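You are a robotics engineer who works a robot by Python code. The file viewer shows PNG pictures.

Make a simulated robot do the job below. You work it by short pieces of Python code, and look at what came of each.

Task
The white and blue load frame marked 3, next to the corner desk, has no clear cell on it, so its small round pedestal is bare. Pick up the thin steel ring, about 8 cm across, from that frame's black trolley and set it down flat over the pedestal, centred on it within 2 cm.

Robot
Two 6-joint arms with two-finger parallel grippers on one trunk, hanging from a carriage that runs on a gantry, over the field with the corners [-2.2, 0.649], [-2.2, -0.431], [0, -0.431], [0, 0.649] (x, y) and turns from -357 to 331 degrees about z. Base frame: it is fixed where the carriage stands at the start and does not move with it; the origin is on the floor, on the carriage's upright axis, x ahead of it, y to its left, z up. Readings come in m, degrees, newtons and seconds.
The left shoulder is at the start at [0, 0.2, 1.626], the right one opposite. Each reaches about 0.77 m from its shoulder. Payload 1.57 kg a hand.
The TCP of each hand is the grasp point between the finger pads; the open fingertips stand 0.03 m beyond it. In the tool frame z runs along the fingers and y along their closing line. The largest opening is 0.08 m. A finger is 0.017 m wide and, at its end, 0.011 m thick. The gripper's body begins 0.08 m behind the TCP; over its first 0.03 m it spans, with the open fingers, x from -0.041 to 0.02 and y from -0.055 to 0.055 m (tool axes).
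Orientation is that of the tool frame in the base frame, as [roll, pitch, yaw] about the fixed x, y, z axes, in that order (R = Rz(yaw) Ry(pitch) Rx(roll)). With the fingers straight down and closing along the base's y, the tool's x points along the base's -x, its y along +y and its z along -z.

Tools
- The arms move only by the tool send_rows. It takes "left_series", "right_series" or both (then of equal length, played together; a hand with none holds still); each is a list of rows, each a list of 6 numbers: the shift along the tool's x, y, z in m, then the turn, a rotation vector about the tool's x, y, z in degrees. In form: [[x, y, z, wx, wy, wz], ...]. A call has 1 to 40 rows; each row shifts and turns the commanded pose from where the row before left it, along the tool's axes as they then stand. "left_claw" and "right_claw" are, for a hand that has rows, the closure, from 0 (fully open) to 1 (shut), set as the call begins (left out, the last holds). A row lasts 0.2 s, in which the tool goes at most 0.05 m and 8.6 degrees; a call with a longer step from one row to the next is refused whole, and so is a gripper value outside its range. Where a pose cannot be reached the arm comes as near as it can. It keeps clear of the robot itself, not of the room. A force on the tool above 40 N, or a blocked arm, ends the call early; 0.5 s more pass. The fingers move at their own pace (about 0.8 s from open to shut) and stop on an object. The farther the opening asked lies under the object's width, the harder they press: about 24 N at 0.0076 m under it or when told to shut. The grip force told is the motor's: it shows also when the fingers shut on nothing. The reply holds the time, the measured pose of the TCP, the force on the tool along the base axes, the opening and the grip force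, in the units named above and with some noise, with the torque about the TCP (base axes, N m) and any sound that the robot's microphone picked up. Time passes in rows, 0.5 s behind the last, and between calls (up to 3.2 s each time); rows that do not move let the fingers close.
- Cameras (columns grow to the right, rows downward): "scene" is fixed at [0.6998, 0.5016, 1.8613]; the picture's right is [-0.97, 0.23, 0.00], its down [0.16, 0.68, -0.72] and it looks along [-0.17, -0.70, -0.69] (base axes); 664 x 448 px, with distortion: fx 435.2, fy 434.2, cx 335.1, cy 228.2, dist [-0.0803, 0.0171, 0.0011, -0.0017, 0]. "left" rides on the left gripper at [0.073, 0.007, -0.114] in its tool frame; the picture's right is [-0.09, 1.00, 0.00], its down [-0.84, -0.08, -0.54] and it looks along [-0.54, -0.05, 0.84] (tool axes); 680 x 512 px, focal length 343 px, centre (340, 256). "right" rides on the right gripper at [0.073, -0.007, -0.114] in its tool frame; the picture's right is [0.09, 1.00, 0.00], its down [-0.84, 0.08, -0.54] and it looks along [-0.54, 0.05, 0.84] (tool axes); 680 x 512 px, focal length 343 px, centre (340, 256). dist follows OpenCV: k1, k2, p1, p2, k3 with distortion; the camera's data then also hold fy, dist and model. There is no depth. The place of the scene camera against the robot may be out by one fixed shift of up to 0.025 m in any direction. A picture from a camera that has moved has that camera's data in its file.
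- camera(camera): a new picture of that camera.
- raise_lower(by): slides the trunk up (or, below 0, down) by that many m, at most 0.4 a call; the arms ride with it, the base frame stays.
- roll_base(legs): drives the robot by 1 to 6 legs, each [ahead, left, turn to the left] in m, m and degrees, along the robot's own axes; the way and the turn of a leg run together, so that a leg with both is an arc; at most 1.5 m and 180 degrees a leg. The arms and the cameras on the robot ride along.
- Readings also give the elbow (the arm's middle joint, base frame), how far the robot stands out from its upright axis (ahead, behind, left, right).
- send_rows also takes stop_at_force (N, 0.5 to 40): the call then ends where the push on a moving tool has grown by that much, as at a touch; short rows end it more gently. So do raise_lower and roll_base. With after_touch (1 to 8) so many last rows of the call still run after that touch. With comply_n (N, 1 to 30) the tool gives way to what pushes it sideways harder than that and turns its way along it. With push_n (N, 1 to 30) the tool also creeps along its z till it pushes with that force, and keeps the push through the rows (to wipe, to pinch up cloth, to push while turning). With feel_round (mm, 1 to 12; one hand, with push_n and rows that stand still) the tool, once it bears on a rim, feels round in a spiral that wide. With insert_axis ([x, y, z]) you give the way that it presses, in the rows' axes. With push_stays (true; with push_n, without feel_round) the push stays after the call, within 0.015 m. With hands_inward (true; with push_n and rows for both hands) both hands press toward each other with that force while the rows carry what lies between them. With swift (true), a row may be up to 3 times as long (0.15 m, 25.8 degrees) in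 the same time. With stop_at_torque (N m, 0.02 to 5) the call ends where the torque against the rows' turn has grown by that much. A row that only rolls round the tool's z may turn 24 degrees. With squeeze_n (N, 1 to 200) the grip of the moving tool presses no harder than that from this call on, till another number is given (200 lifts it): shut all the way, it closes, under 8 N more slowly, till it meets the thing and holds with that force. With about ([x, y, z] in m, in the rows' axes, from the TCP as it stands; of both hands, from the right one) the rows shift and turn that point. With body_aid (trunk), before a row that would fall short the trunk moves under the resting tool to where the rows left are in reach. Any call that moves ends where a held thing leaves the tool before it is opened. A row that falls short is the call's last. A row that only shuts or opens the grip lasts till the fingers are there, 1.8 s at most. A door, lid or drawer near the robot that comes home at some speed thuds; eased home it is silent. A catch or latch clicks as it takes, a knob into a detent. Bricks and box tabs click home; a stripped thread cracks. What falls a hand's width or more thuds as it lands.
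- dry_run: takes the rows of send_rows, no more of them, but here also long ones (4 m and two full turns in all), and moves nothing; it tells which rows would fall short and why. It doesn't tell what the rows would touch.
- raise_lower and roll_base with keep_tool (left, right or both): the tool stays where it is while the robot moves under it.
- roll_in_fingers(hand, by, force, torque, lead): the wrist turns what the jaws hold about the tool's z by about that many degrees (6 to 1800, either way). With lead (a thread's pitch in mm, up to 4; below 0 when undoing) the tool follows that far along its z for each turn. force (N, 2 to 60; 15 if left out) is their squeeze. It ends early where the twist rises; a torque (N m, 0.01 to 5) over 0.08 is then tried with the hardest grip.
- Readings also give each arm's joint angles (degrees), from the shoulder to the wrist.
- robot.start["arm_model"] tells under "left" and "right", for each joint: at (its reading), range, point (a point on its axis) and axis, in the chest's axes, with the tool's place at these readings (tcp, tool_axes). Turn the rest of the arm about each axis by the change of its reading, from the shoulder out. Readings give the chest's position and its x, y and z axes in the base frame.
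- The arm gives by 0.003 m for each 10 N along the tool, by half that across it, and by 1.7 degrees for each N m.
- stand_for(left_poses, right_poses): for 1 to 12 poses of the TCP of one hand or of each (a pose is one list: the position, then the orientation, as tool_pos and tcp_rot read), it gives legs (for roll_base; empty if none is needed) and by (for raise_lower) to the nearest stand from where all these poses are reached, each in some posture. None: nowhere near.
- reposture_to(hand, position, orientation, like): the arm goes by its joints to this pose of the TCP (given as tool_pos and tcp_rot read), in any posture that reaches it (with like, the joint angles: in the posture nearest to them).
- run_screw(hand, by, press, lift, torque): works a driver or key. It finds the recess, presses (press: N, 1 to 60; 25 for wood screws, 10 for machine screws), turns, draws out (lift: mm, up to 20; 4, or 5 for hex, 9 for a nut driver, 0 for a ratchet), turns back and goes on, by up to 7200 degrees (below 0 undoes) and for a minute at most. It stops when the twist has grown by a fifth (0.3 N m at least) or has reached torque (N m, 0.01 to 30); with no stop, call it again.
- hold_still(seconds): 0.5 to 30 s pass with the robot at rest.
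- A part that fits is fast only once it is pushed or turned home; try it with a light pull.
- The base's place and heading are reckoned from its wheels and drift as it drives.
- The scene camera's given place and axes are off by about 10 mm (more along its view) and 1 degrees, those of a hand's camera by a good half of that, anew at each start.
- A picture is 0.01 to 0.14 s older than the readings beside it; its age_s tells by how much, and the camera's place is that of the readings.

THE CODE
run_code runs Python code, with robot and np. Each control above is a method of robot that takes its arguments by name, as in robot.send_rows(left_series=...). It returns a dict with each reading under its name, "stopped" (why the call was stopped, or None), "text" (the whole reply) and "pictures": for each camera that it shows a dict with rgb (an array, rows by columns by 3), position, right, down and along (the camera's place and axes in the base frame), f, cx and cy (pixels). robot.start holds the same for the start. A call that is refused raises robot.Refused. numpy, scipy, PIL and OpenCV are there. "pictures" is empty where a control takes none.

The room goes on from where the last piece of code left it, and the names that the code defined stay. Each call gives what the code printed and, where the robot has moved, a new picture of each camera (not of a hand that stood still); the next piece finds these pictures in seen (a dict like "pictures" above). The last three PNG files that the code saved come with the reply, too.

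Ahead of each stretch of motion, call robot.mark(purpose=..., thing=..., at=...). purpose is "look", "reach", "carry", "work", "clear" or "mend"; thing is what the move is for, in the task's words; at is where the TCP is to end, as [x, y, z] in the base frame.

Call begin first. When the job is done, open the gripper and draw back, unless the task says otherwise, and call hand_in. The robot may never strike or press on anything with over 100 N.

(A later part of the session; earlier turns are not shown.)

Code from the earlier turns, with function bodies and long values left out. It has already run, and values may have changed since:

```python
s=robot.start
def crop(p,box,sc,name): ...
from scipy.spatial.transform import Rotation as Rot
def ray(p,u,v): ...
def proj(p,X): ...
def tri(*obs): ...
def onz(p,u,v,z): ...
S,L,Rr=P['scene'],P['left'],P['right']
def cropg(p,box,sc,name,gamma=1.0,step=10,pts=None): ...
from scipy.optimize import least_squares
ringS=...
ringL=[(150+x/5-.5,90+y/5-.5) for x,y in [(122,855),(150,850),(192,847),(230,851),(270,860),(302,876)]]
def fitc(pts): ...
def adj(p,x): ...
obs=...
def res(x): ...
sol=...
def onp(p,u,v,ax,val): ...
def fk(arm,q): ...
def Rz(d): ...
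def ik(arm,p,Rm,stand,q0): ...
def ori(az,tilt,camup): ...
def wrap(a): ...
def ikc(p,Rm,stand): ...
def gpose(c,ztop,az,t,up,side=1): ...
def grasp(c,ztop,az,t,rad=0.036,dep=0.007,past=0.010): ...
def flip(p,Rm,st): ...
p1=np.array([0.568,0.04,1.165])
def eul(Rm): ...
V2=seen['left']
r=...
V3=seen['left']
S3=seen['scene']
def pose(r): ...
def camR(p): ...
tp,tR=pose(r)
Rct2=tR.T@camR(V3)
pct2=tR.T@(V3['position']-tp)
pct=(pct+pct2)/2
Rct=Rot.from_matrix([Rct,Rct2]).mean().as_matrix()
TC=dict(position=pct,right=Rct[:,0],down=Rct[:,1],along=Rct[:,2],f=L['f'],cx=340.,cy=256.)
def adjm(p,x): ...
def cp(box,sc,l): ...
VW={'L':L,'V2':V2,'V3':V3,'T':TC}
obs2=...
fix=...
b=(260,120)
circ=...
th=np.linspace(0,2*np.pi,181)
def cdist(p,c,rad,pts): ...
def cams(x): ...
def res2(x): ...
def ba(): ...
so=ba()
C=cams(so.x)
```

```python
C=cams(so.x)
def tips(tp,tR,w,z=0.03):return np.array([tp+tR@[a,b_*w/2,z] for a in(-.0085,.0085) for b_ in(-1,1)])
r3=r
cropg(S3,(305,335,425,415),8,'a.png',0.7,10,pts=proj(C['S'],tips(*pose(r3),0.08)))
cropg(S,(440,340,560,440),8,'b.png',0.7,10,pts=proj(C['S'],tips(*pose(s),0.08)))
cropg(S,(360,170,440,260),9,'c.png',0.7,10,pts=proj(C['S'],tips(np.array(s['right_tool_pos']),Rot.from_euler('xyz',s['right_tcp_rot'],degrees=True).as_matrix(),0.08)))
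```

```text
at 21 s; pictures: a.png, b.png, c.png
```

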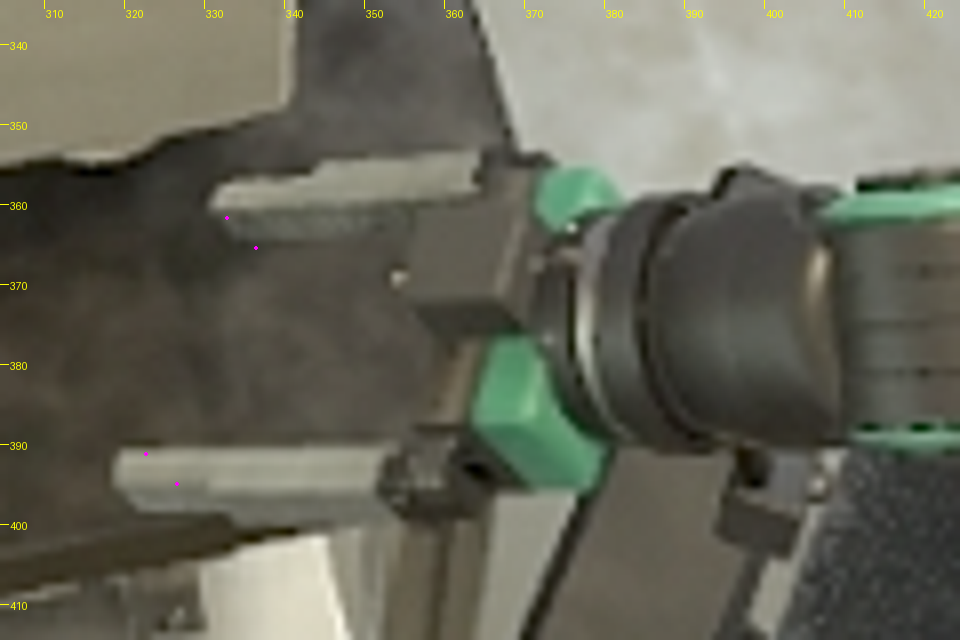

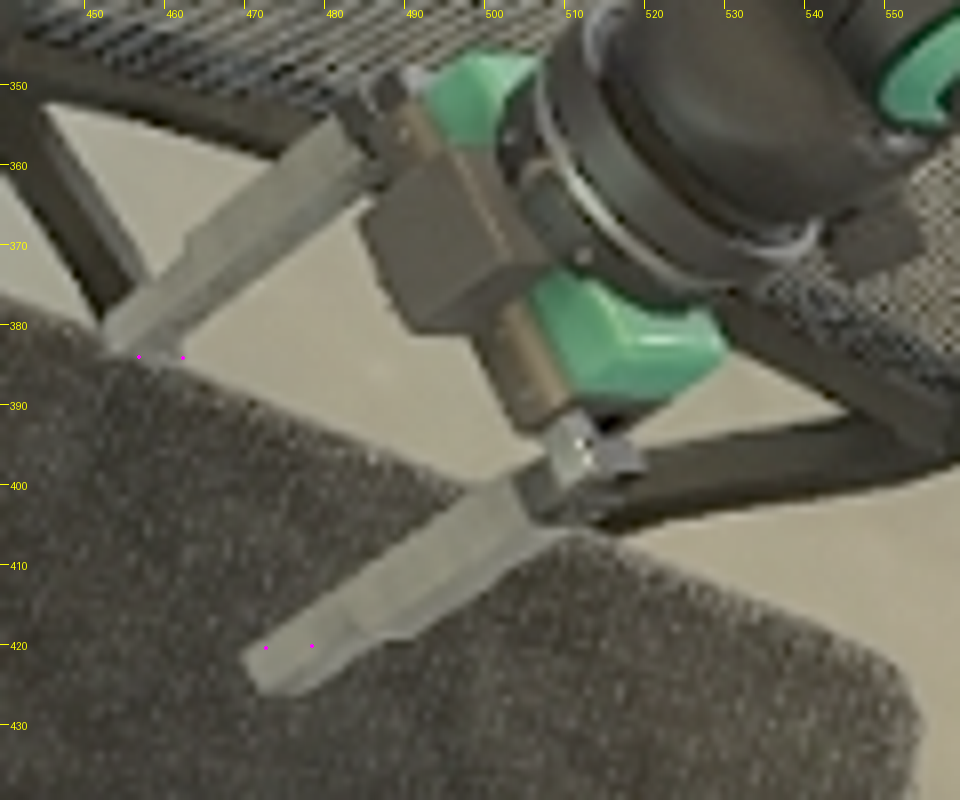

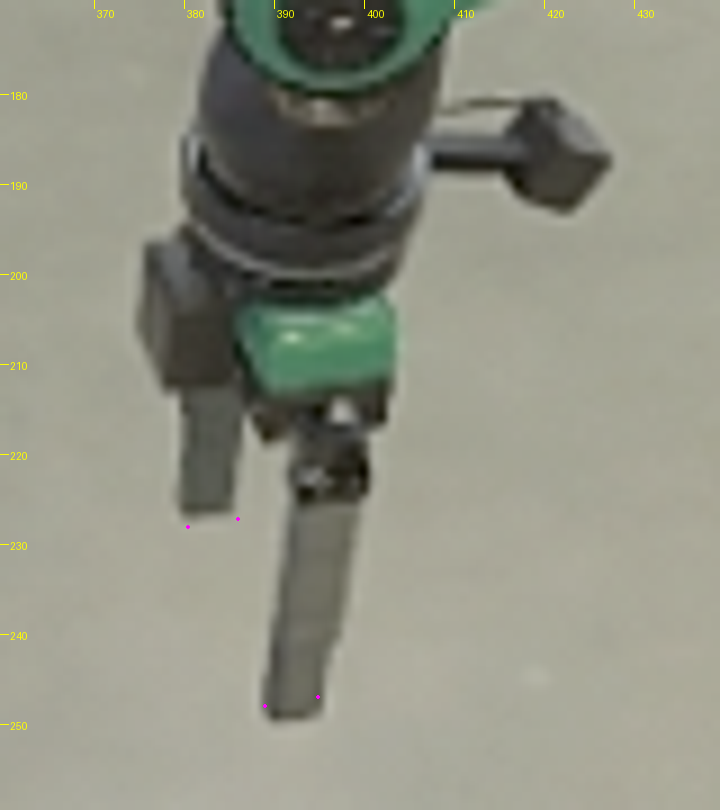

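```python
pR=(np.array(s['right_tool_pos']),Rot.from_euler('xyz',s['right_tcp_rot'],degrees=True).as_matrix())
I=(np.zeros(3),np.eye(3))
# (camera, tool pose, sign x, sign y, u, v)
tipobs=[('T',I,1,-1,255.8,222.7),('T',I,-1,-1,264.3,252.5),('T',I,1,1,446.7,205.2),('T',I,-1,1,443.7,238),
('R',pR,1,-1,249.5,203.5),('R',pR,1,1,435.7,220.5),('R',pR,-1,-1,251.5,236),('R',pR,-1,1,426.7,250.5),
('S',pose(r3),-1,-1,330.3,360.5),('S',pose(r3),1,-1,334,364.3),('S',pose(r3),-1,1,319,390.4),
('S',pose(s),-1,-1,453.3,384),('S',pose(s),-1,1,469.3,420.8),('S',pR,-1,-1,379.5,227),('S',pR,1,-1,385.3,226)]
def res2(x):
    C=cams(x);g=x[18:24];tz,tw=x[24:26];X=x[26:].reshape(-1,3);rr=[]
    for o,Xi in zip(obs2,X):
        for c,u,v in o:rr+=list((proj(C[c],Xi)[0]-[u,v])/1.2)
    for c,(tp,tR),a,b_,u,v in tipobs:rr+=list((proj(C[c],tp+tR@[a*.008,b_*tw,tz])[0]-[u,v])/(0.7 if c=='S' else 2))
    for c,k,pts in circ:
        rad={'out':g[3],'in':g[4],'bot':g[3],'mid':(g[3]+g[4])/2,'botin':g[4]}[k]
        rr+=list(np.array(cdist(C[c],[g[0],g[1],g[2]-(g[5] if k.startswith('bot') else 0)],rad,np.array(pts)))/1.0)
    rr+=list(x[:3]/0.015)+list(x[3:6]/0.7)+[(tz-0.029)/0.003,(tw-0.04)/0.001]
    for i in(6,12):rr+=list(x[i:i+3]/0.004)+list(x[i+3:i+6]/0.4)
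    return np.array(rr)
def ba():
    C=cams(np.r_[sol.x[:6],np.zeros(12)]);X0=np.array([tri(*[(C[c],u,v) for c,u,v in o])[0] for o in obs2])
    x0=np.r_[sol.x[:6],np.zeros(12),0.727,-0.087,0.78,0.04,0.036,0.02,0.03,0.04,X0.ravel()]
    so=least_squares(res2,x0,x_scale=np.r_[([.01]*3+[1]*3)*3,[.01]*(8+X0.size)],loss='soft_l1',max_nfev=50)
    print(so.cost,len(so.fun));print(so.x[:18].reshape(3,6).round(4).tolist());print('ring',so.x[18:24].round(4),'tip',so.x[24:26].round(4));return so
so=ba();print(so.x[26:].reshape(-1,3).round(4)[[0,8,11,12,16,17,18,20,21]]);C=cams(so.x)
```

```text
18.390323284198583 205
[[-0.0167, 0.0047, -0.0144, 0.719, 0.416, 0.9966], [-0.006, -0.0043, 0.0046, 0.1086, 0.1207, 0.2371], [-0.0008, -0.0005, -0.0039, 0.0118, -0.1195, 0.4666]]
ring [ 0.7199 -0.0876  0.7794  0.0394  0.0351  0.0192] tip [0.0279 0.0415]
[[ 0.4521  0.0372  0.7556]
 [ 0.536  -0.0543  0.8412]
 [ 0.9647 -0.0525  1.1125]
 [ 0.9615 -0.0506  0.8388]
 [ 0.8545 -0.2799  1.2858]
 [ 0.7776 -0.236   1.2866]
 [ 0.5477 -0.0668  0.8168]
 [ 0.7995  0.0975  0.8765]
 [ 0.7979  0.099   0.7682]]
at 21 s; pictures: none, as the robot has not moved
```

```python
from scipy.spatial.transform import Slerp
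def rows_from(poses):
    out=[]
    for (pa,Ra),(pb,Rb) in zip(poses[:-1],poses[1:]):
        out.append(np.r_[Ra.T@(pb-pa),np.degrees(Rot.from_matrix(Ra.T@Rb).as_rotvec())].tolist())
    return out
from math import comb
def path(a,b,n,via=()):
    sl=Slerp([0,1],Rot.from_matrix([a[1],b[1]]));cpn=[np.array(a[0])]+[np.array(v) for v in via]+[np.array(b[0])];k=len(cpn)-1;out=[]
    for t in np.linspace(0,1,n+1):
        e=min(1,3*t*t-2*t**3);out.append((sum(comb(k,i)*e**i*(1-e)**(k-i)*c for i,c in enumerate(cpn)),sl(e).as_matrix()))
    return out
def brief(r):print({k:r[k] for k in('stopped','time','left_tool_pos','left_tcp_rot','left_ft_force','left_grip_width','left_finger_force','left_joint angles','chest position')})
g,Rg=grasp([0.721,-0.089],0.779,-57,35)
pg=g-0.075*Rg[:,2];print(g,pg)
rows=rows_from(path(pose(r),(pg,Rg),9))
d=robot.dry_run(left_series=rows+[[0,0,0.025,0,0,0]]*3);print(d['text'])
```

```text
[ 0.74325427 -0.05716974  0.78920729] [ 0.7097936  -0.00564484  0.83222553]
every row is in reach
at 21 s; pictures: scene
```

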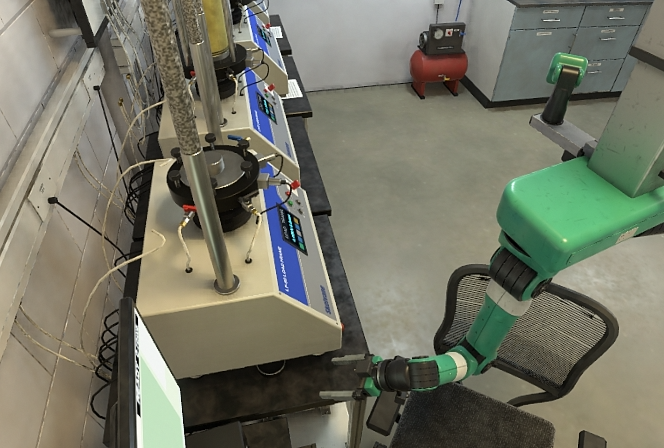

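```python
robot.mark(purpose='reach',thing='thin steel ring',at=g.tolist())
r=robot.send_rows(left_series=rows,left_claw=0.72);brief(r)
```

```text
{'stopped': None, 'time': 23.5, 'left_tool_pos': [0.7109, -0.0051, 0.8331], 'left_tcp_rot': [-179.6, 55.1, 123.4], 'left_ft_force': [0.0, -0.1, 0.9], 'left_grip_width': 0.0229, 'left_finger_force': 0.1, 'left_joint angles': [91.3, 32.6, 0.0, 68.4, -128.2, 81.5, 110.1], 'chest position': [0.0001, -0.0002, 1.1852]}
at 23 s; pictures: scene, left
```

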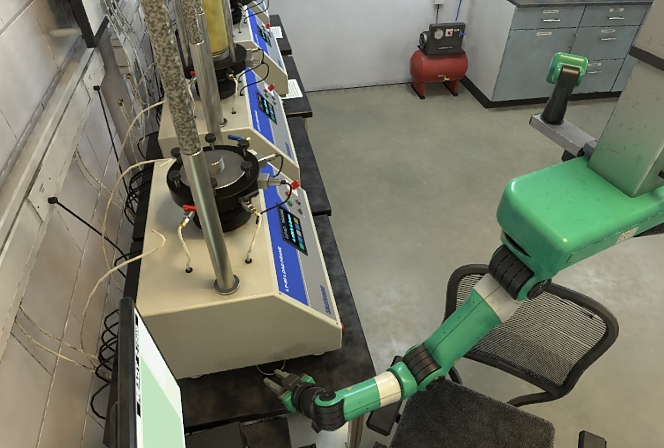

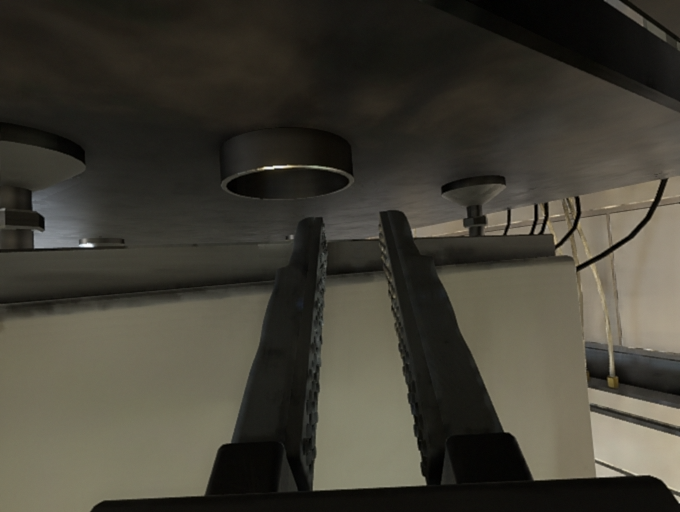

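```python
V4=seen['left'];S4=seen['scene'];r4=r;VW['V4']=V4;C=cams(so.x)
def circ3(c,rad,n=48):
    t=np.linspace(0,2*np.pi,n,endpoint=False);return np.c_[c[0]+rad*np.cos(t),c[1]+rad*np.sin(t),np.full(n,c[2])]
G=so.x[18:24]
cropg(V4,(210,115,410,255),6,'a.png',0.55,10)
cropg(V4,(210,115,410,255),5,'b.png',0.55,10,pts=proj(C['V4'],np.r_[circ3(G[:3],G[3]),circ3(G[:3]-[0,0,G[5]],G[3]),tips(*pose(r),0.0229)]))
cropg(S4,(240,345,360,440),8,'c.png',0.6,10)
```

```text
at 23 s; pictures: a.png, b.png, c.png
```

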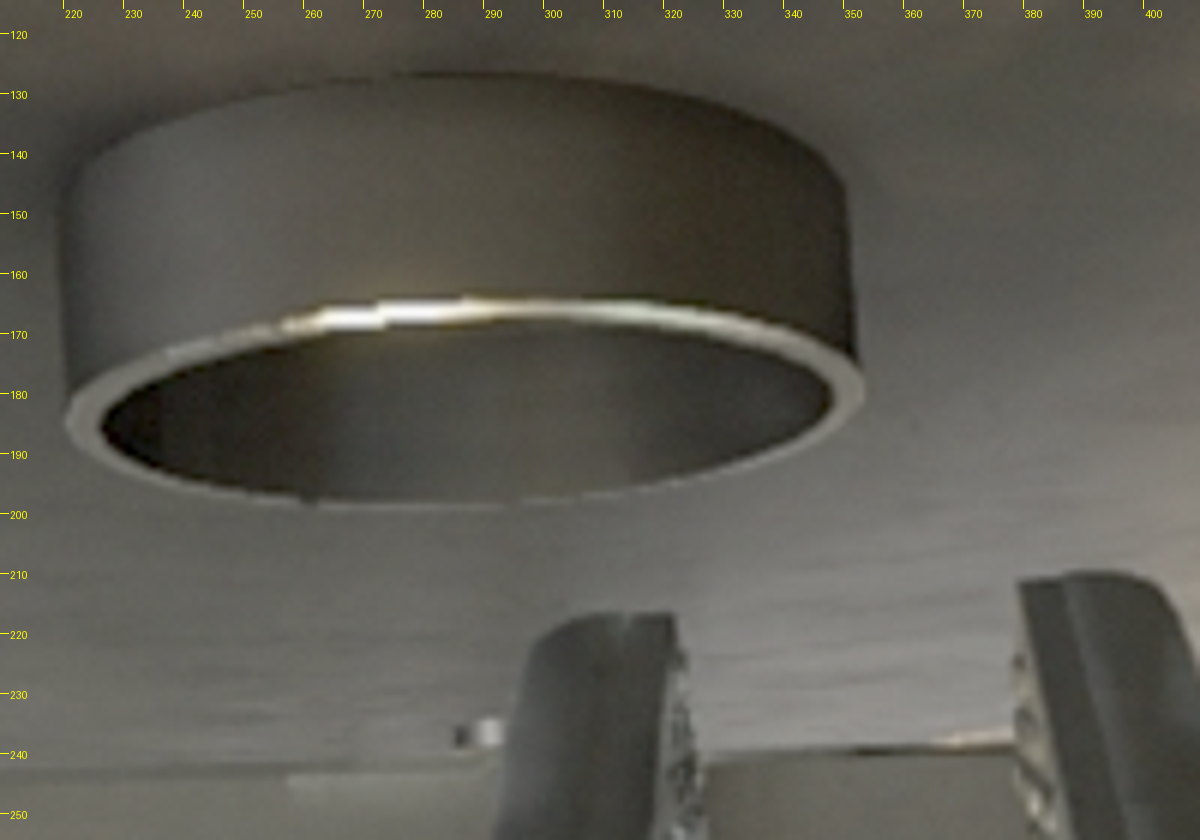

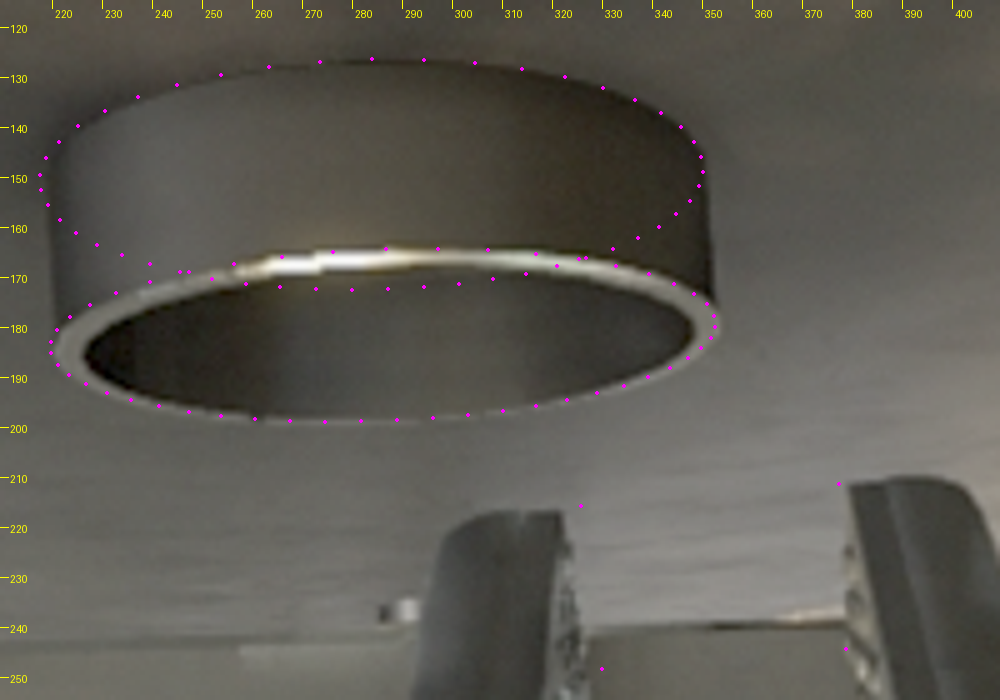

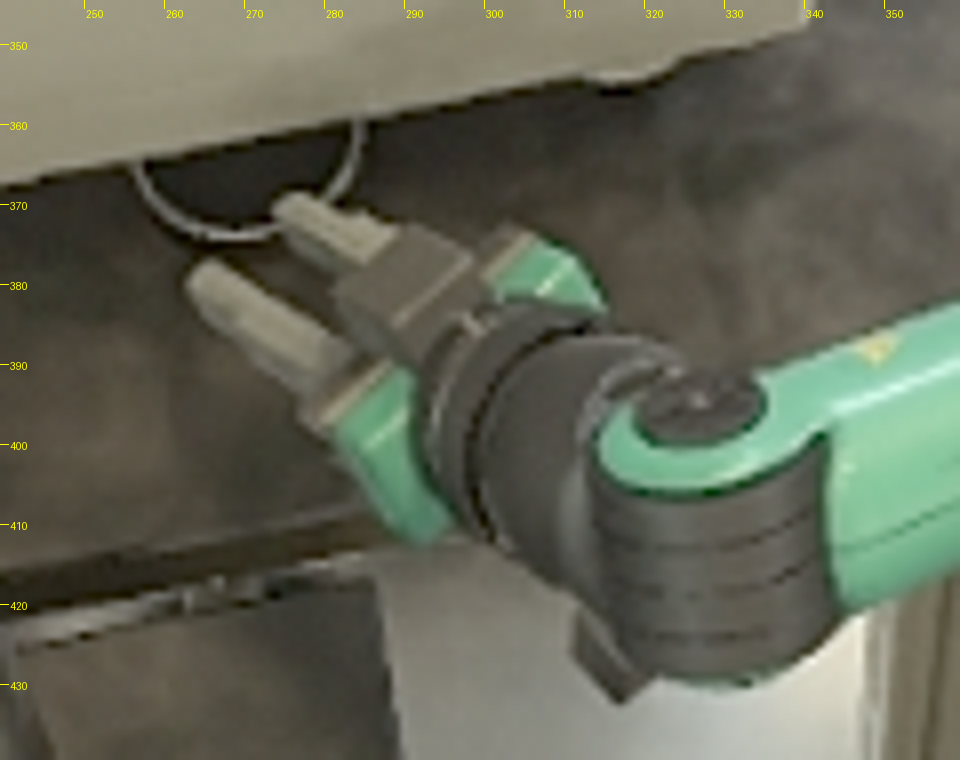

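```python
b=(210,115)
circ+=[('V4','out',cp(b,6,[(65,420),(82,390),(160,349),(280,317),(420,301),(560,298),(700,307),(800,337),(848,362),(864,388),(845,422),(780,458),(680,485),(560,502),(420,510),(280,505),(170,487),(95,456)])),
('V4','in',cp(b,6,[(101,428),(130,392),(220,353),(350,328),(520,318),(680,326),(780,355),(833,396),(800,434),(700,473),(420,503),(260,493),(150,468)])),
('V4','bot',cp(b,6,[(100,152),(200,108),(320,82),(470,72),(600,82),(720,108),(810,155)]))]
obs2[12]=obs2[12]+[('V4',574,258)]
obs2+=[[('V3',424.5,222),('V4',553,234)]]
tipobs2=[('T',I,1,-1,321.7,216.8),('T',I,1,1,379,211.5),('S',pose(r4),-1,-1,273.3,370.5),('S',pose(r4),-1,1,266,376.5)]
res_old=res2
def res2(x):
    C=cams(x);tz,tw=x[24:26];rr=[]
    for c,(tp,tR),a,b_,u,v in tipobs2:rr+=list((proj(C[c],tp+tR@[a*.008,b_*(tw-0.04+0.01145),tz])[0]-[u,v])/(0.7 if c=='S' else 1))
    return np.r_[res_old(x),rr]
so=ba();C=cams(so.x);G=so.x[18:24];print(so.x[26:].reshape(-1,3).round(4)[[0,8,12,16,17,18,22]])
```

```text
25.328402463741657 257
[[-0.0153, 0.0032, -0.0118, 0.8579, 0.3981, 0.9346], [-0.0061, -0.0051, 0.0059, -0.0222, 0.1318, 0.291], [-0.0006, -0.0005, -0.0055, 0.0713, -0.2641, 0.4455]]
ring [ 0.7207 -0.0878  0.7796  0.0394  0.0356  0.0191] tip [0.0284 0.0411]
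[[ 0.4532  0.0374  0.755 ]
 [ 0.5366 -0.054   0.8409]
 [ 0.965  -0.0511  0.8388]
 [ 0.8553 -0.2807  1.2862]
 [ 0.7785 -0.2369  1.2868]
 [ 0.5481 -0.0663  0.8167]
 [ 0.964  -0.0657  0.8157]]
at 23 s; pictures: none, as the robot has not moved
```

```python
g,Rg=grasp(G[:2],G[2],-57,35,rad=0.036,dep=0.007,past=0.010);g=g+0.002*Rg[:,2];print(g)
robot.mark(purpose='reach',thing='thin steel ring',at=g.tolist())
cmd=((pg+np.array(r['left_tool_pos']))/2,Rg)
r=robot.send_rows(left_series=rows_from(path(cmd,(g,Rg),6)),stop_at_force=8);brief(r)
V5=r['pictures']['left'];C['V5']=adjm(V5,so.x[6:12])
cropg(V5,(160,150,460,330),4,'a.png',0.55,10,pts=proj(C['V5'],np.r_[circ3(G[:3],G[3]),circ3(G[:3]-[0,0,G[5]],G[3])]))
```

```text
[ 0.74381119 -0.05735946  0.78867447]
{'stopped': None, 'time': 27.0, 'left_tool_pos': [0.743, -0.0583, 0.7857], 'left_tcp_rot': [-179.7, 54.9, 123.4], 'left_ft_force': [0.0, -0.1, -0.4], 'left_grip_width': 0.0229, 'left_finger_force': 0.0, 'left_joint angles': [83.8, 40.3, 0.0, 42.9, -125.6, 64.6, 100.1], 'chest position': [0.0, -0.0002, 1.1852]}
Traceback (most recent call last):
  File "code22", line 6, in <module>
    V5=r['pictures']['left'];C['V5']=adjm(V5,so.x[6:12])
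       ~~~~~~~~~~~~~^^^^^^^^
KeyError: 'left'
at 27 s; pictures: scene, left
```

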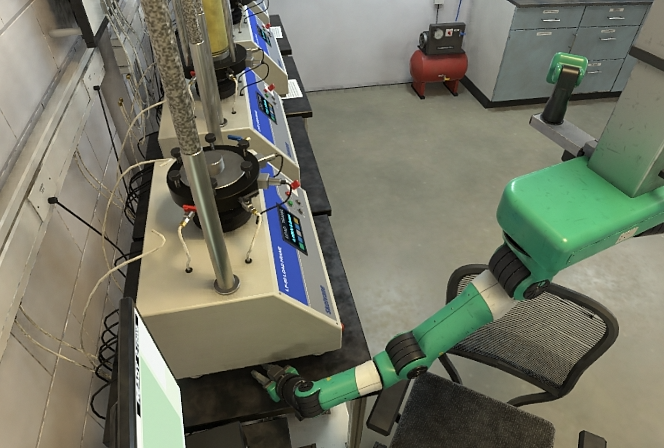

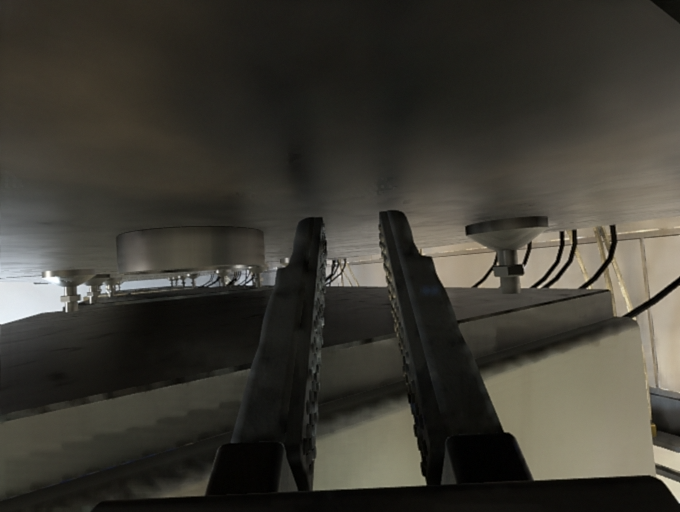

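```python
print(r['text']);r5=r
V5=seen['left'];S5=seen['scene'];C['V5']=adjm(V5,so.x[6:12])
cropg(V5,(100,170,440,320),4,'a.png',0.55,10)
cropg(V5,(100,120,440,320),4,'b.png',0.55,10,pts=proj(C['V5'],np.r_[circ3(G[:3],G[3]),circ3(G[:3]-[0,0,G[5]],G[3])]))
cropg(S5,(230,340,350,435),8,'c.png',0.6,10)
print(np.array(rows_from(path(cmd,(g,Rg),6))).round(4));print({k:v for k,v in V5.items() if k!='rgb'})
```

```text
time: 27.0
left_tool_pos: [0.743, -0.0583, 0.7857]
left_tcp_rot: [-179.7, 54.9, 123.4]
left_ft_force: [0.0, -0.1, -0.4]
left_ft_torque: [-0.02, 0.0, 0.0]
left_grip_width: 0.0229
left_finger_force: 0.0
left_joint angles: [83.8, 40.3, 0.0, 42.9, -125.6, 64.6, 100.1]
left_elbow: [0.4137, 0.0696, 0.9768]
right_tool_pos: [-0.2116, -0.4086, 0.559]
right_tcp_rot: [180.0, 0.0, 102.8]
right_ft_force: [-0.3, -0.7, 0.7]
right_ft_torque: [0.02, -0.01, 0.0]
right_grip_width: 0.08
right_finger_force: 0.1
right_joint angles: [15.4, 32.3, 0.0, 22.5, 0.0, -54.8, -15.4]
right_elbow: [-0.2027, -0.2328, 0.9481]
left joints allow a turn about the tool's z of: [270.0, -70.0]
trunk travel left (down, up): [-0.185, 0.451]
robot x, y, heading: [-0.0002, -0.0025, -77.2]
stands out: [0.396, 0.094, 0.743, 0.351]
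chest position: [0.0, -0.0002, 1.1852]
chest axes: [[0.2234, -0.9747, 0.0], [0.9747, 0.2234, 0.0], [0.0, 0.0, 1.0]]
[[ 0.     -0.      0.0056  0.      0.      0.    ]
 [ 0.0001 -0.      0.0141  0.      0.      0.    ]
 [ 0.0001 -0.0001  0.0183  0.      0.      0.    ]
 [ 0.0001 -0.0001  0.0183  0.      0.      0.    ]
 [ 0.0001 -0.      0.0141  0.      0.      0.    ]
 [ 0.     -0.      0.0056  0.      0.      0.    ]]
{'position': array([0.675 , 0.0599, 0.7935]), 'right': array([0.8628, 0.5   , 0.0741]), 'down': array([-0.044 , -0.0717,  0.9964]), 'along': array([ 0.5035, -0.863 , -0.0399]), 'f': 342.8, 'cx': 340.0, 'cy': 256.0, 'age_s': 0.101}
at 27 s; pictures: a.png, b.png, c.png
```

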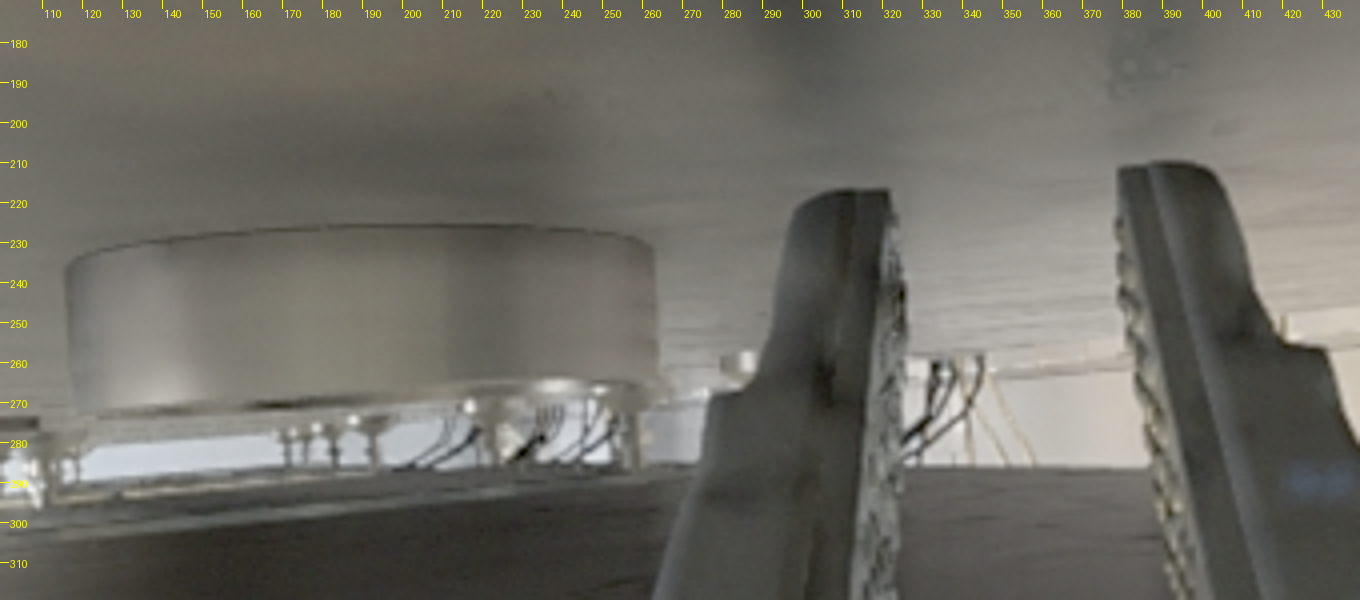

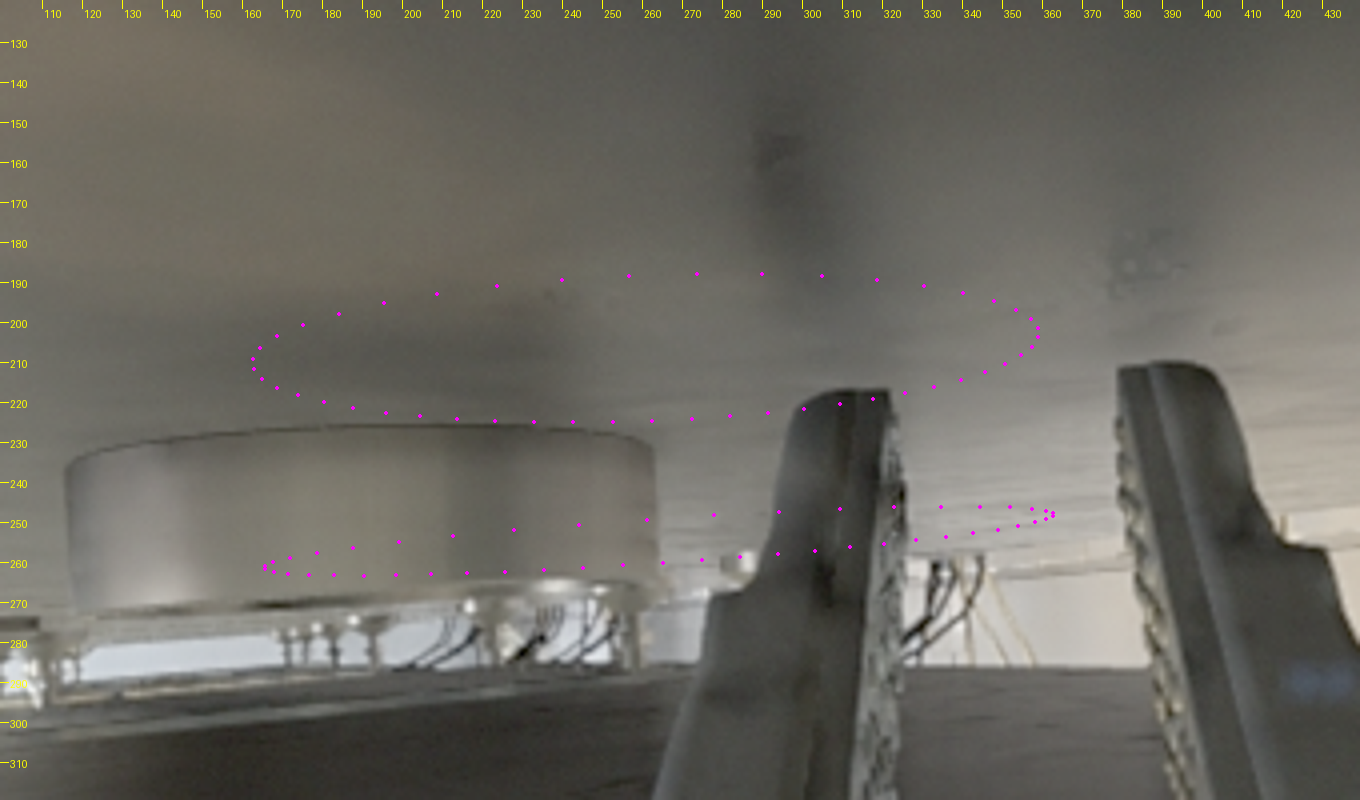

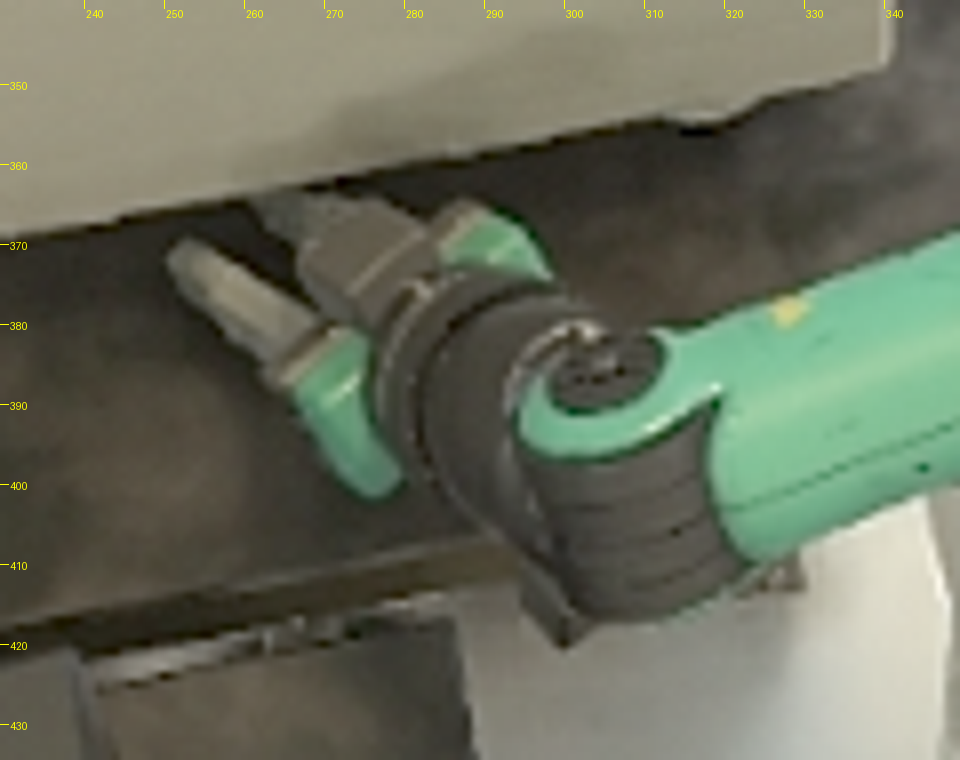

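```python
rc5=robot.camera(camera='left');V5b=rc5['pictures']['left'];print(rc5['text'][:300]);print(V5b['position'])
cropg(V5b,(100,210,300,300),6,'a.png',0.7,10)
b=(100,170)
bot=cp(b,4,[(72,262),(110,248),(200,235),(320,227),(450,224),(560,228),(640,239)])
def fitring(p,sets,x0,ro=G[3],ri=G[4],h=G[5],sil=()):
    def f(x):
        rr=[]
        for k,pts in sets:
            rad={'out':ro,'in':ri,'bot':ro,'mid':(ro+ri)/2}[k]
            rr+=cdist(p,[x[0],x[1],x[2]-(h if k=='bot' else 0)],rad,np.array(pts))
        for u,v in sil:
            o,d=ray(p,u,v);d=d[:2]/np.linalg.norm(d[:2]);e=x[:2]-o[:2];rr.append(3*(abs(d[0]*e[1]-d[1]*e[0])-ro)/np.linalg.norm(e)*343)
        return rr
    z=least_squares(f,x0,x_scale=.01);return z.x.round(4),np.round(z.fun,1)
print(fitring(C['V5'],[('bot',bot),('out',cp(b,4,[(270,398),(560,379)]))],[0.71,-0.15,0.78],sil=cp(b,4,[(66,300),(73,390),(654,270),(659,365)])))
```

```text
taken
[0.675  0.0599 0.7935]
(array([ 0.7022, -0.1668,  0.7795]), array([-0.7, -0.3, -0.4, -0.5, -0.4, -0.3,  0.1, -1.9, -1.5,  0.8, -0.3,  0.8, -0.4]))
at 27 s; pictures: a.png
```

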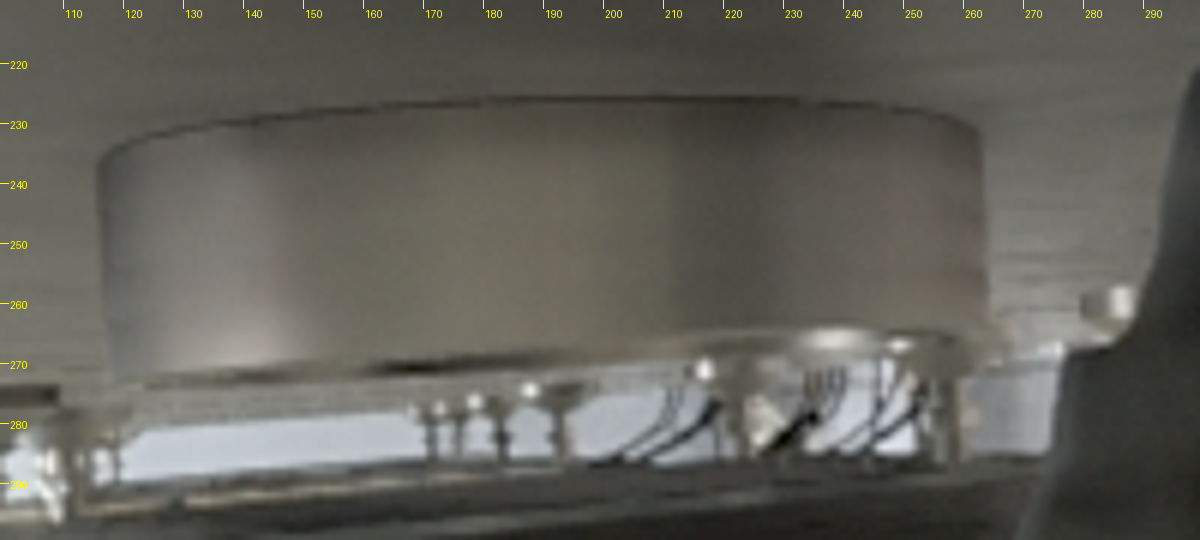

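```python
T=C['T']
print('rail edge',[onp(T,u,v,2,-0.08) for u,v in[(100,502),(340,489),(660,476)]],[onp(T,u,v,0,0.02) for u,v in[(100,502),(340,489),(660,476)]])
print('finger',[onp(T,u,v,0,0.008) for u,v in[(379,211.5),(403,213),(417,254),(431,257),(503,432),(444,450)]])
print('block',[onp(T,u,v,0,0.012) for u,v in[(446,437),(512,434),(533,480)]])
# plinth and shell edges along the side
for nm,pts in(('V3',[(146,167),(300,197.5),(424.5,222)]),('V4',[(5,250.5),(220,243),(370,239.5),(553,234)]),('V5',[(5,414),(200,375),(450,323),(608,290)])):
    print(nm,[onp(C[nm],u,v,1,-0.066) for u,v in pts])
cropg(V5,(0,260,680,512),2,'a.png',0.5,20)
def boxpts(x0,x1,y0,y1,z0,z1,n=5):
    P_=[]
    for t in np.linspace(0,1,n):
        for a in(0,1):
            for b_ in(0,1):
                P_+=[[x0+(x1-x0)*t,(y0,y1)[a],(z0,z1)[b_]],[(x0,x1)[a],y0+(y1-y0)*t,(z0,z1)[b_]],[(x0,x1)[a],(y0,y1)[b_],z0+(z1-z0)*t]]
    return np.array(P_)
def hand(w):
    H={}
    for sg in(-1,1):
        H['tip%d'%sg]=boxpts(-.0085,.0085,sg*w/2,sg*(w/2+.012),0.0,0.029,8)
        H['fin%d'%sg]=boxpts(-.0085,.0085,sg*w/2,sg*(w/2+.018),-0.06,0.0,25)
        H['blk%d'%sg]=boxpts(-.012,.012,sg*w/2,sg*(w/2+.018),-0.08,-0.057,9)
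    H['body']=boxpts(-.02,.02,-.044,.044,-.118,-.08,9);H['box']=boxpts(-.041,-.02,-.017,.017,-.12,-.08)
    t=np.linspace(0,2*np.pi,24);H['wrist']=np.concatenate([np.c_[.036*np.cos(t),.036*np.sin(t),np.full(24,z)] for z in(-.122,-.155,-.19)])
    H['cam']=pct+boxpts(-.014,.014,-.014,.014,-.028,0.002,3)@Rct.T
    return H
def hp(po,w):return np.concatenate(list(hand(w).values()))@po[1].T+po[0]
cropg(S,(440,330,570,440),8,'b.png',0.7,10,pts=proj(C['S'],hp(pose(s),0.08)))
cropg(S,(360,165,440,260),10,'c.png',0.7,10,pts=proj(C['S'],hp(pR,0.08)))
```

```text
rail edge [array([ 0.0102, -0.0462, -0.08  ]), array([ 0.0107, -0.0046, -0.08  ]), array([ 0.0098,  0.0468, -0.08  ])] [array([ 0.02  , -0.0389, -0.0841]), array([ 0.02  , -0.0037, -0.084 ]), array([ 0.02  ,  0.0396, -0.0843])]
finger [array([0.008 , 0.0126, 0.0286]), array([0.008 , 0.0224, 0.0251]), array([ 0.008 ,  0.0221, -0.0072]), array([ 0.008 ,  0.0263, -0.0097]), array([ 0.008 ,  0.0262, -0.0705]), array([ 0.008 ,  0.0144, -0.0732])]
block [array([ 0.012 ,  0.0146, -0.073 ]), array([ 0.012 ,  0.0261, -0.0732]), array([ 0.012 ,  0.0262, -0.0806])]
V3 [array([ 0.5495, -0.066 ,  0.8173]), array([ 0.6699, -0.066 ,  0.8166]), array([ 0.9638, -0.066 ,  0.8148])]
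V4 [array([ 0.5982, -0.066 ,  0.8163]), array([ 0.6742, -0.066 ,  0.8157]), array([ 0.7619, -0.066 ,  0.8161]), array([ 0.9648, -0.066 ,  0.816 ])]
V5 [array([ 0.6423, -0.066 ,  0.8169]), array([ 0.6877, -0.066 ,  0.8174]), array([ 0.8004, -0.066 ,  0.8176]), array([ 0.9636, -0.066 ,  0.8178])]
at 27 s; pictures: a.png, b.png, c.png
```

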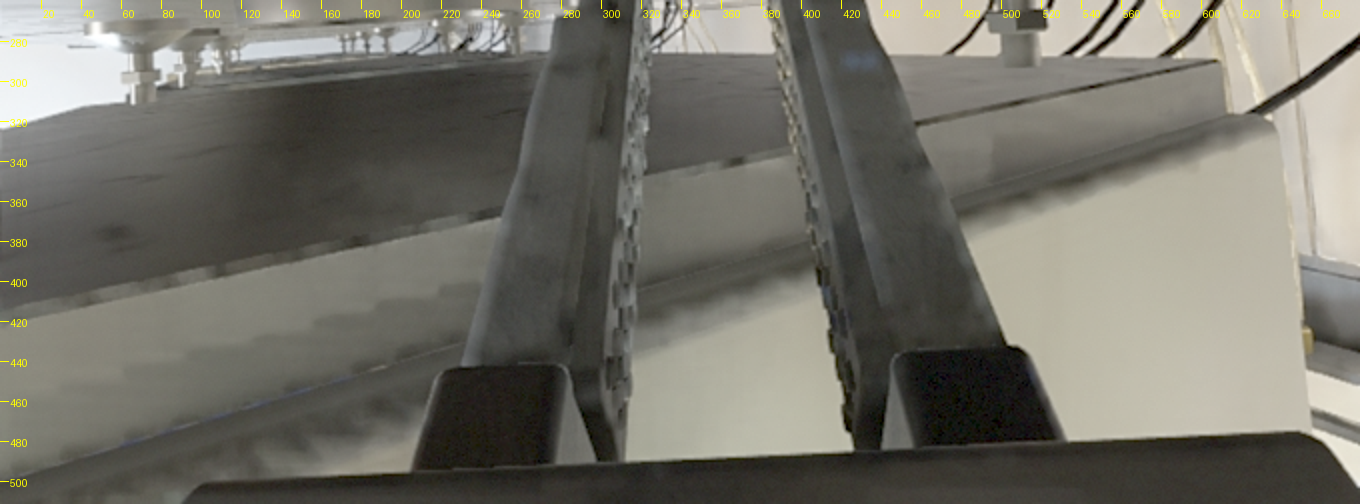

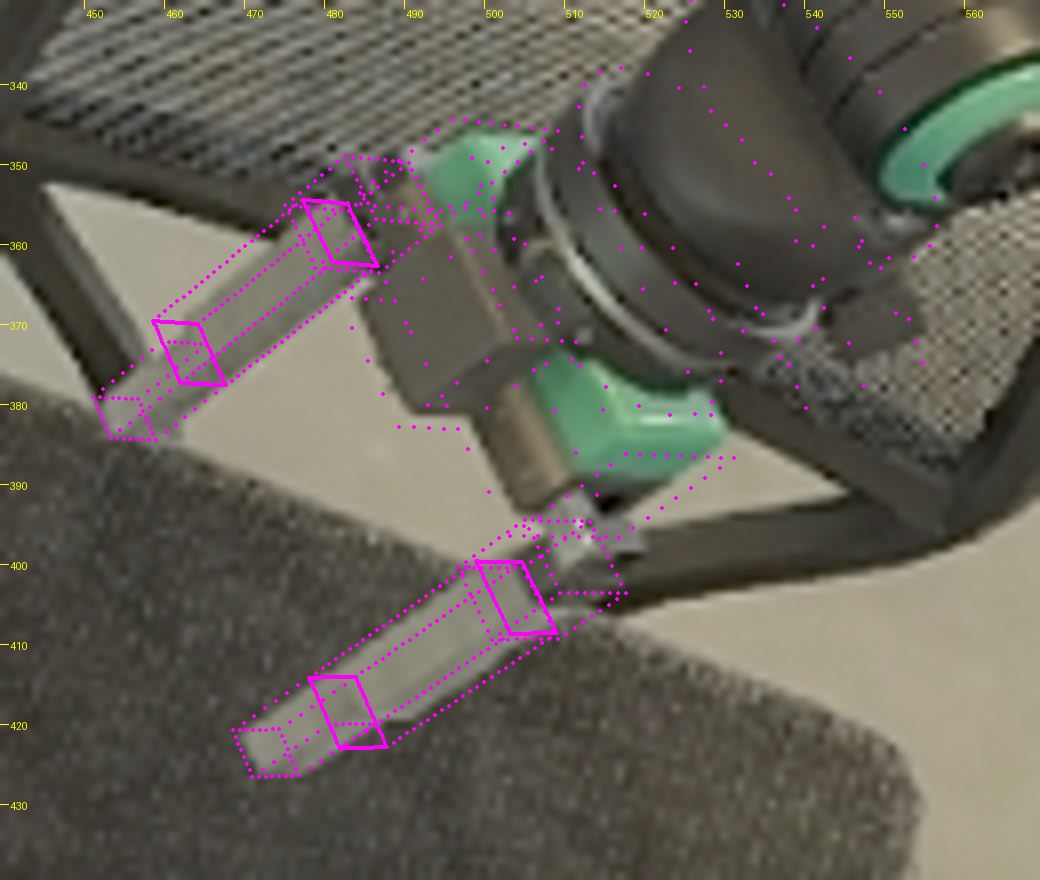

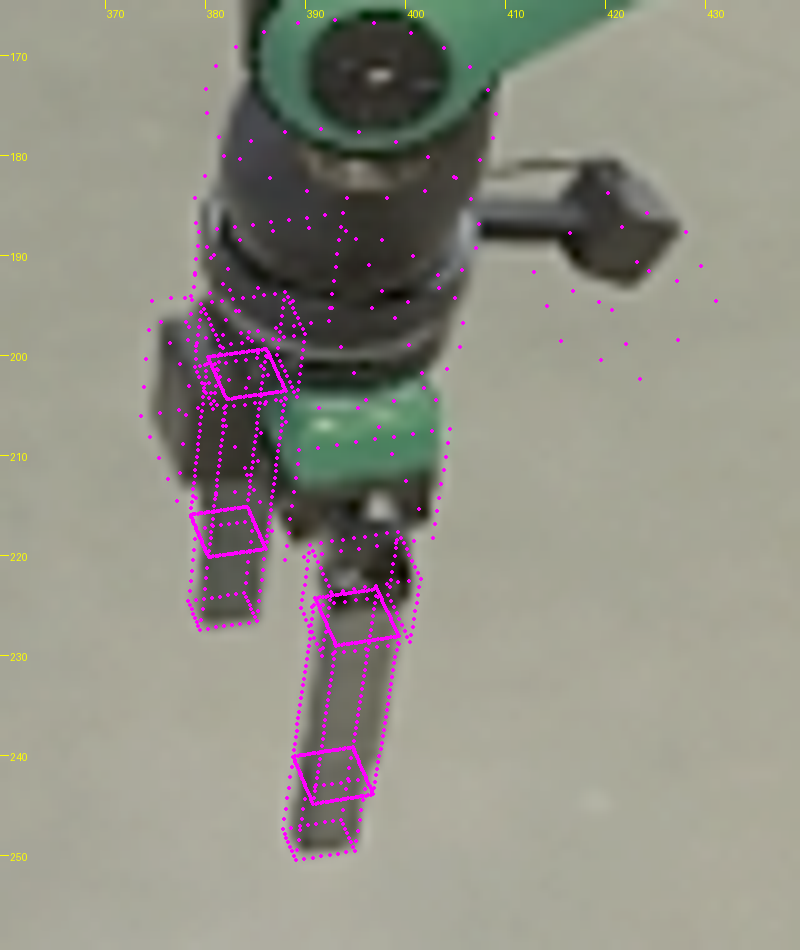

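```python
def hand(w):
    H={}
    for sg in(-1,1):
        H['tip%d'%sg]=boxpts(-.0085,.0085,sg*w/2,sg*(w/2+.011),-0.008,0.029,8)
        H['fin%d'%sg]=boxpts(-.0085,.0085,sg*w/2,sg*(w/2+.015),-0.07,-0.008,25)
        H['blk%d'%sg]=boxpts(-.011,.011,sg*w/2,sg*(w/2+.015),-0.095,-0.07,9)
    H['body']=boxpts(-.02,.02,-.042,.042,-.118,-.083,9);H['box']=boxpts(-.041,-.02,-.017,.017,-.12,-.083)
    t=np.linspace(0,2*np.pi,24);H['wrist']=np.concatenate([np.c_[.036*np.cos(t),.036*np.sin(t),np.full(24,z)] for z in(-.122,-.155,-.19,-.225,-.26)])
    H['cam']=np.r_[np.array([.076,.007,-.15])+boxpts(-.014,.014,-.014,.014,-.014,0.014,3)@Rct.T,[pct]]
    return H
OB={'trolley':([.453,-.66,.72],[1.1,.04,.760]),'plinth':([.548,-.6,.816],[.965,-.066,.84]),'shell':([.536,-.61,.838],[.97,-.052,1.115]),
    'desk':([.74,.06,.6],[1.2,.6,.768]),'pc':([.795,.09,.76],[1.1,.55,.878]),'foot':([.55,-.14,.76],[.62,-.066,.816]),'mon':([.89,.04,.96],[.95,.6,1.31])}
def clear(po,w,OB=OB):
    out={}
    for on,(lo,hi) in OB.items():
        best=(9,'')
        for k,P_ in hand(w).items():
            X=P_@po[1].T+po[0];q=np.maximum(np.array(lo)-X,X-np.array(hi));d=(np.linalg.norm(np.maximum(q,0),axis=1)+np.minimum(q.max(1),0)).min()
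            if d<best[0]:best=(d,k)
        if best[0]<0.04:out[on]=(round(best[0]*1000,1).item(),best[1])
    return out
rc2=np.array([0.7022,-0.1668])
def outer(c,az,t,s_,zt):
    Rm=ori(az,t,True);h=np.array([np.cos(np.radians(az)),np.sin(np.radians(az)),0])
    return np.r_[c,zt]-s_*h-0.0285*Rm[:,2],Rm
print('now',clear(pose(r),0.023))
for az,s_ in((-77,.015),(-80,.012),(-83,.009),(-86,.006)):
    po=outer(rc2,az,16,s_,0.774);pe=outer(rc2,az,16,0.14,0.774)
    print(az,s_,clear(po,0.08))
    for zc in(1.11,1.085,1.06):print('   ',zc,flip(*po,[0,0,zc,-77.1]),flip(*pe,[0,0,zc,-77.1]))
for z in(0.95,1.0):print('chair',[onz(C['S'],u,v,z) for u,v in[(455,272),(480,266),(540,283),(590,300),(617,330)]])
```

```text
now {'trolley': (2.0, 'tip1'), 'plinth': (10.8, 'fin-1'), 'shell': (18.1, 'body')}
-77 0.015 {'trolley': (5.3, 'box'), 'plinth': (1.7, 'blk1'), 'shell': (10.6, 'body'), 'foot': (2.6, 'blk1')}
    1.11 ([82, 40, 0, 44, -105, 81, -93], 25) ([98, 40, 0, 44, -107, 96, -98], 9)
    1.085 ([82, 39, 0, 53, -106, 83, -86], 25) ([98, 39, 0, 53, -106, 98, -90], 9)
    1.06 ([82, 38, 0, 60, -107, 85, -80], 25) ([98, 38, 0, 60, -105, 100, -84], 9)
-80 0.012 {'trolley': (5.3, 'box'), 'plinth': (1.8, 'blk1'), 'shell': (10.7, 'body'), 'foot': (8.5, 'blk1')}
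    1.11 ([82, 46, 0, 32, -105, 82, -100], 25) ([98, 51, 0, 21, -109, 95, -110], 9)
    1.085 ([82, 43, 0, 45, -106, 85, -91], 25) ([98, 46, 0, 39, -107, 99, -98], 9)
    1.06 ([82, 42, 0, 53, -106, 87, -84], 25) ([98, 44, 0, 49, -106, 101, -90], 9)
-83 0.009 {'trolley': (5.3, 'box'), 'plinth': (2.2, 'blk1'), 'shell': (10.0, 'cam'), 'foot': (14.3, 'blk1')}
    1.11 None None
    1.085 ([82, 49, 0, 32, -106, 85, -98], 25) None
    1.06 ([82, 47, 0, 44, -106, 88, -89], 25) ([97, 53, 0, 31, -108, 101, -100], 10)
-86 0.006 {'trolley': (5.3, 'box'), 'plinth': (2.4, 'blk1'), 'shell': (8.0, 'cam'), 'foot': (20.0, 'blk1')}
    1.11 None None
    1.085 None None
    1.06 ([82, 53, 0, 30, -106, 89, -97], 25) None
chair [array([ 0.2005, -0.1497,  0.95  ]), array([ 0.1238, -0.1548,  0.95  ]), array([-0.0105, -0.0647,  0.95  ]), array([-0.1129,  0.0157,  0.95  ]), array([-0.1254,  0.1121,  0.95  ])]
chair [array([ 0.2274, -0.1133,  1.    ]), array([ 0.1549, -0.1182,  1.    ]), array([ 0.0281, -0.0331,  1.    ]), array([-0.0686,  0.0429,  1.    ]), array([-0.0804,  0.1339,  1.    ])]
at 27 s; pictures: none, as the robot has not moved
```

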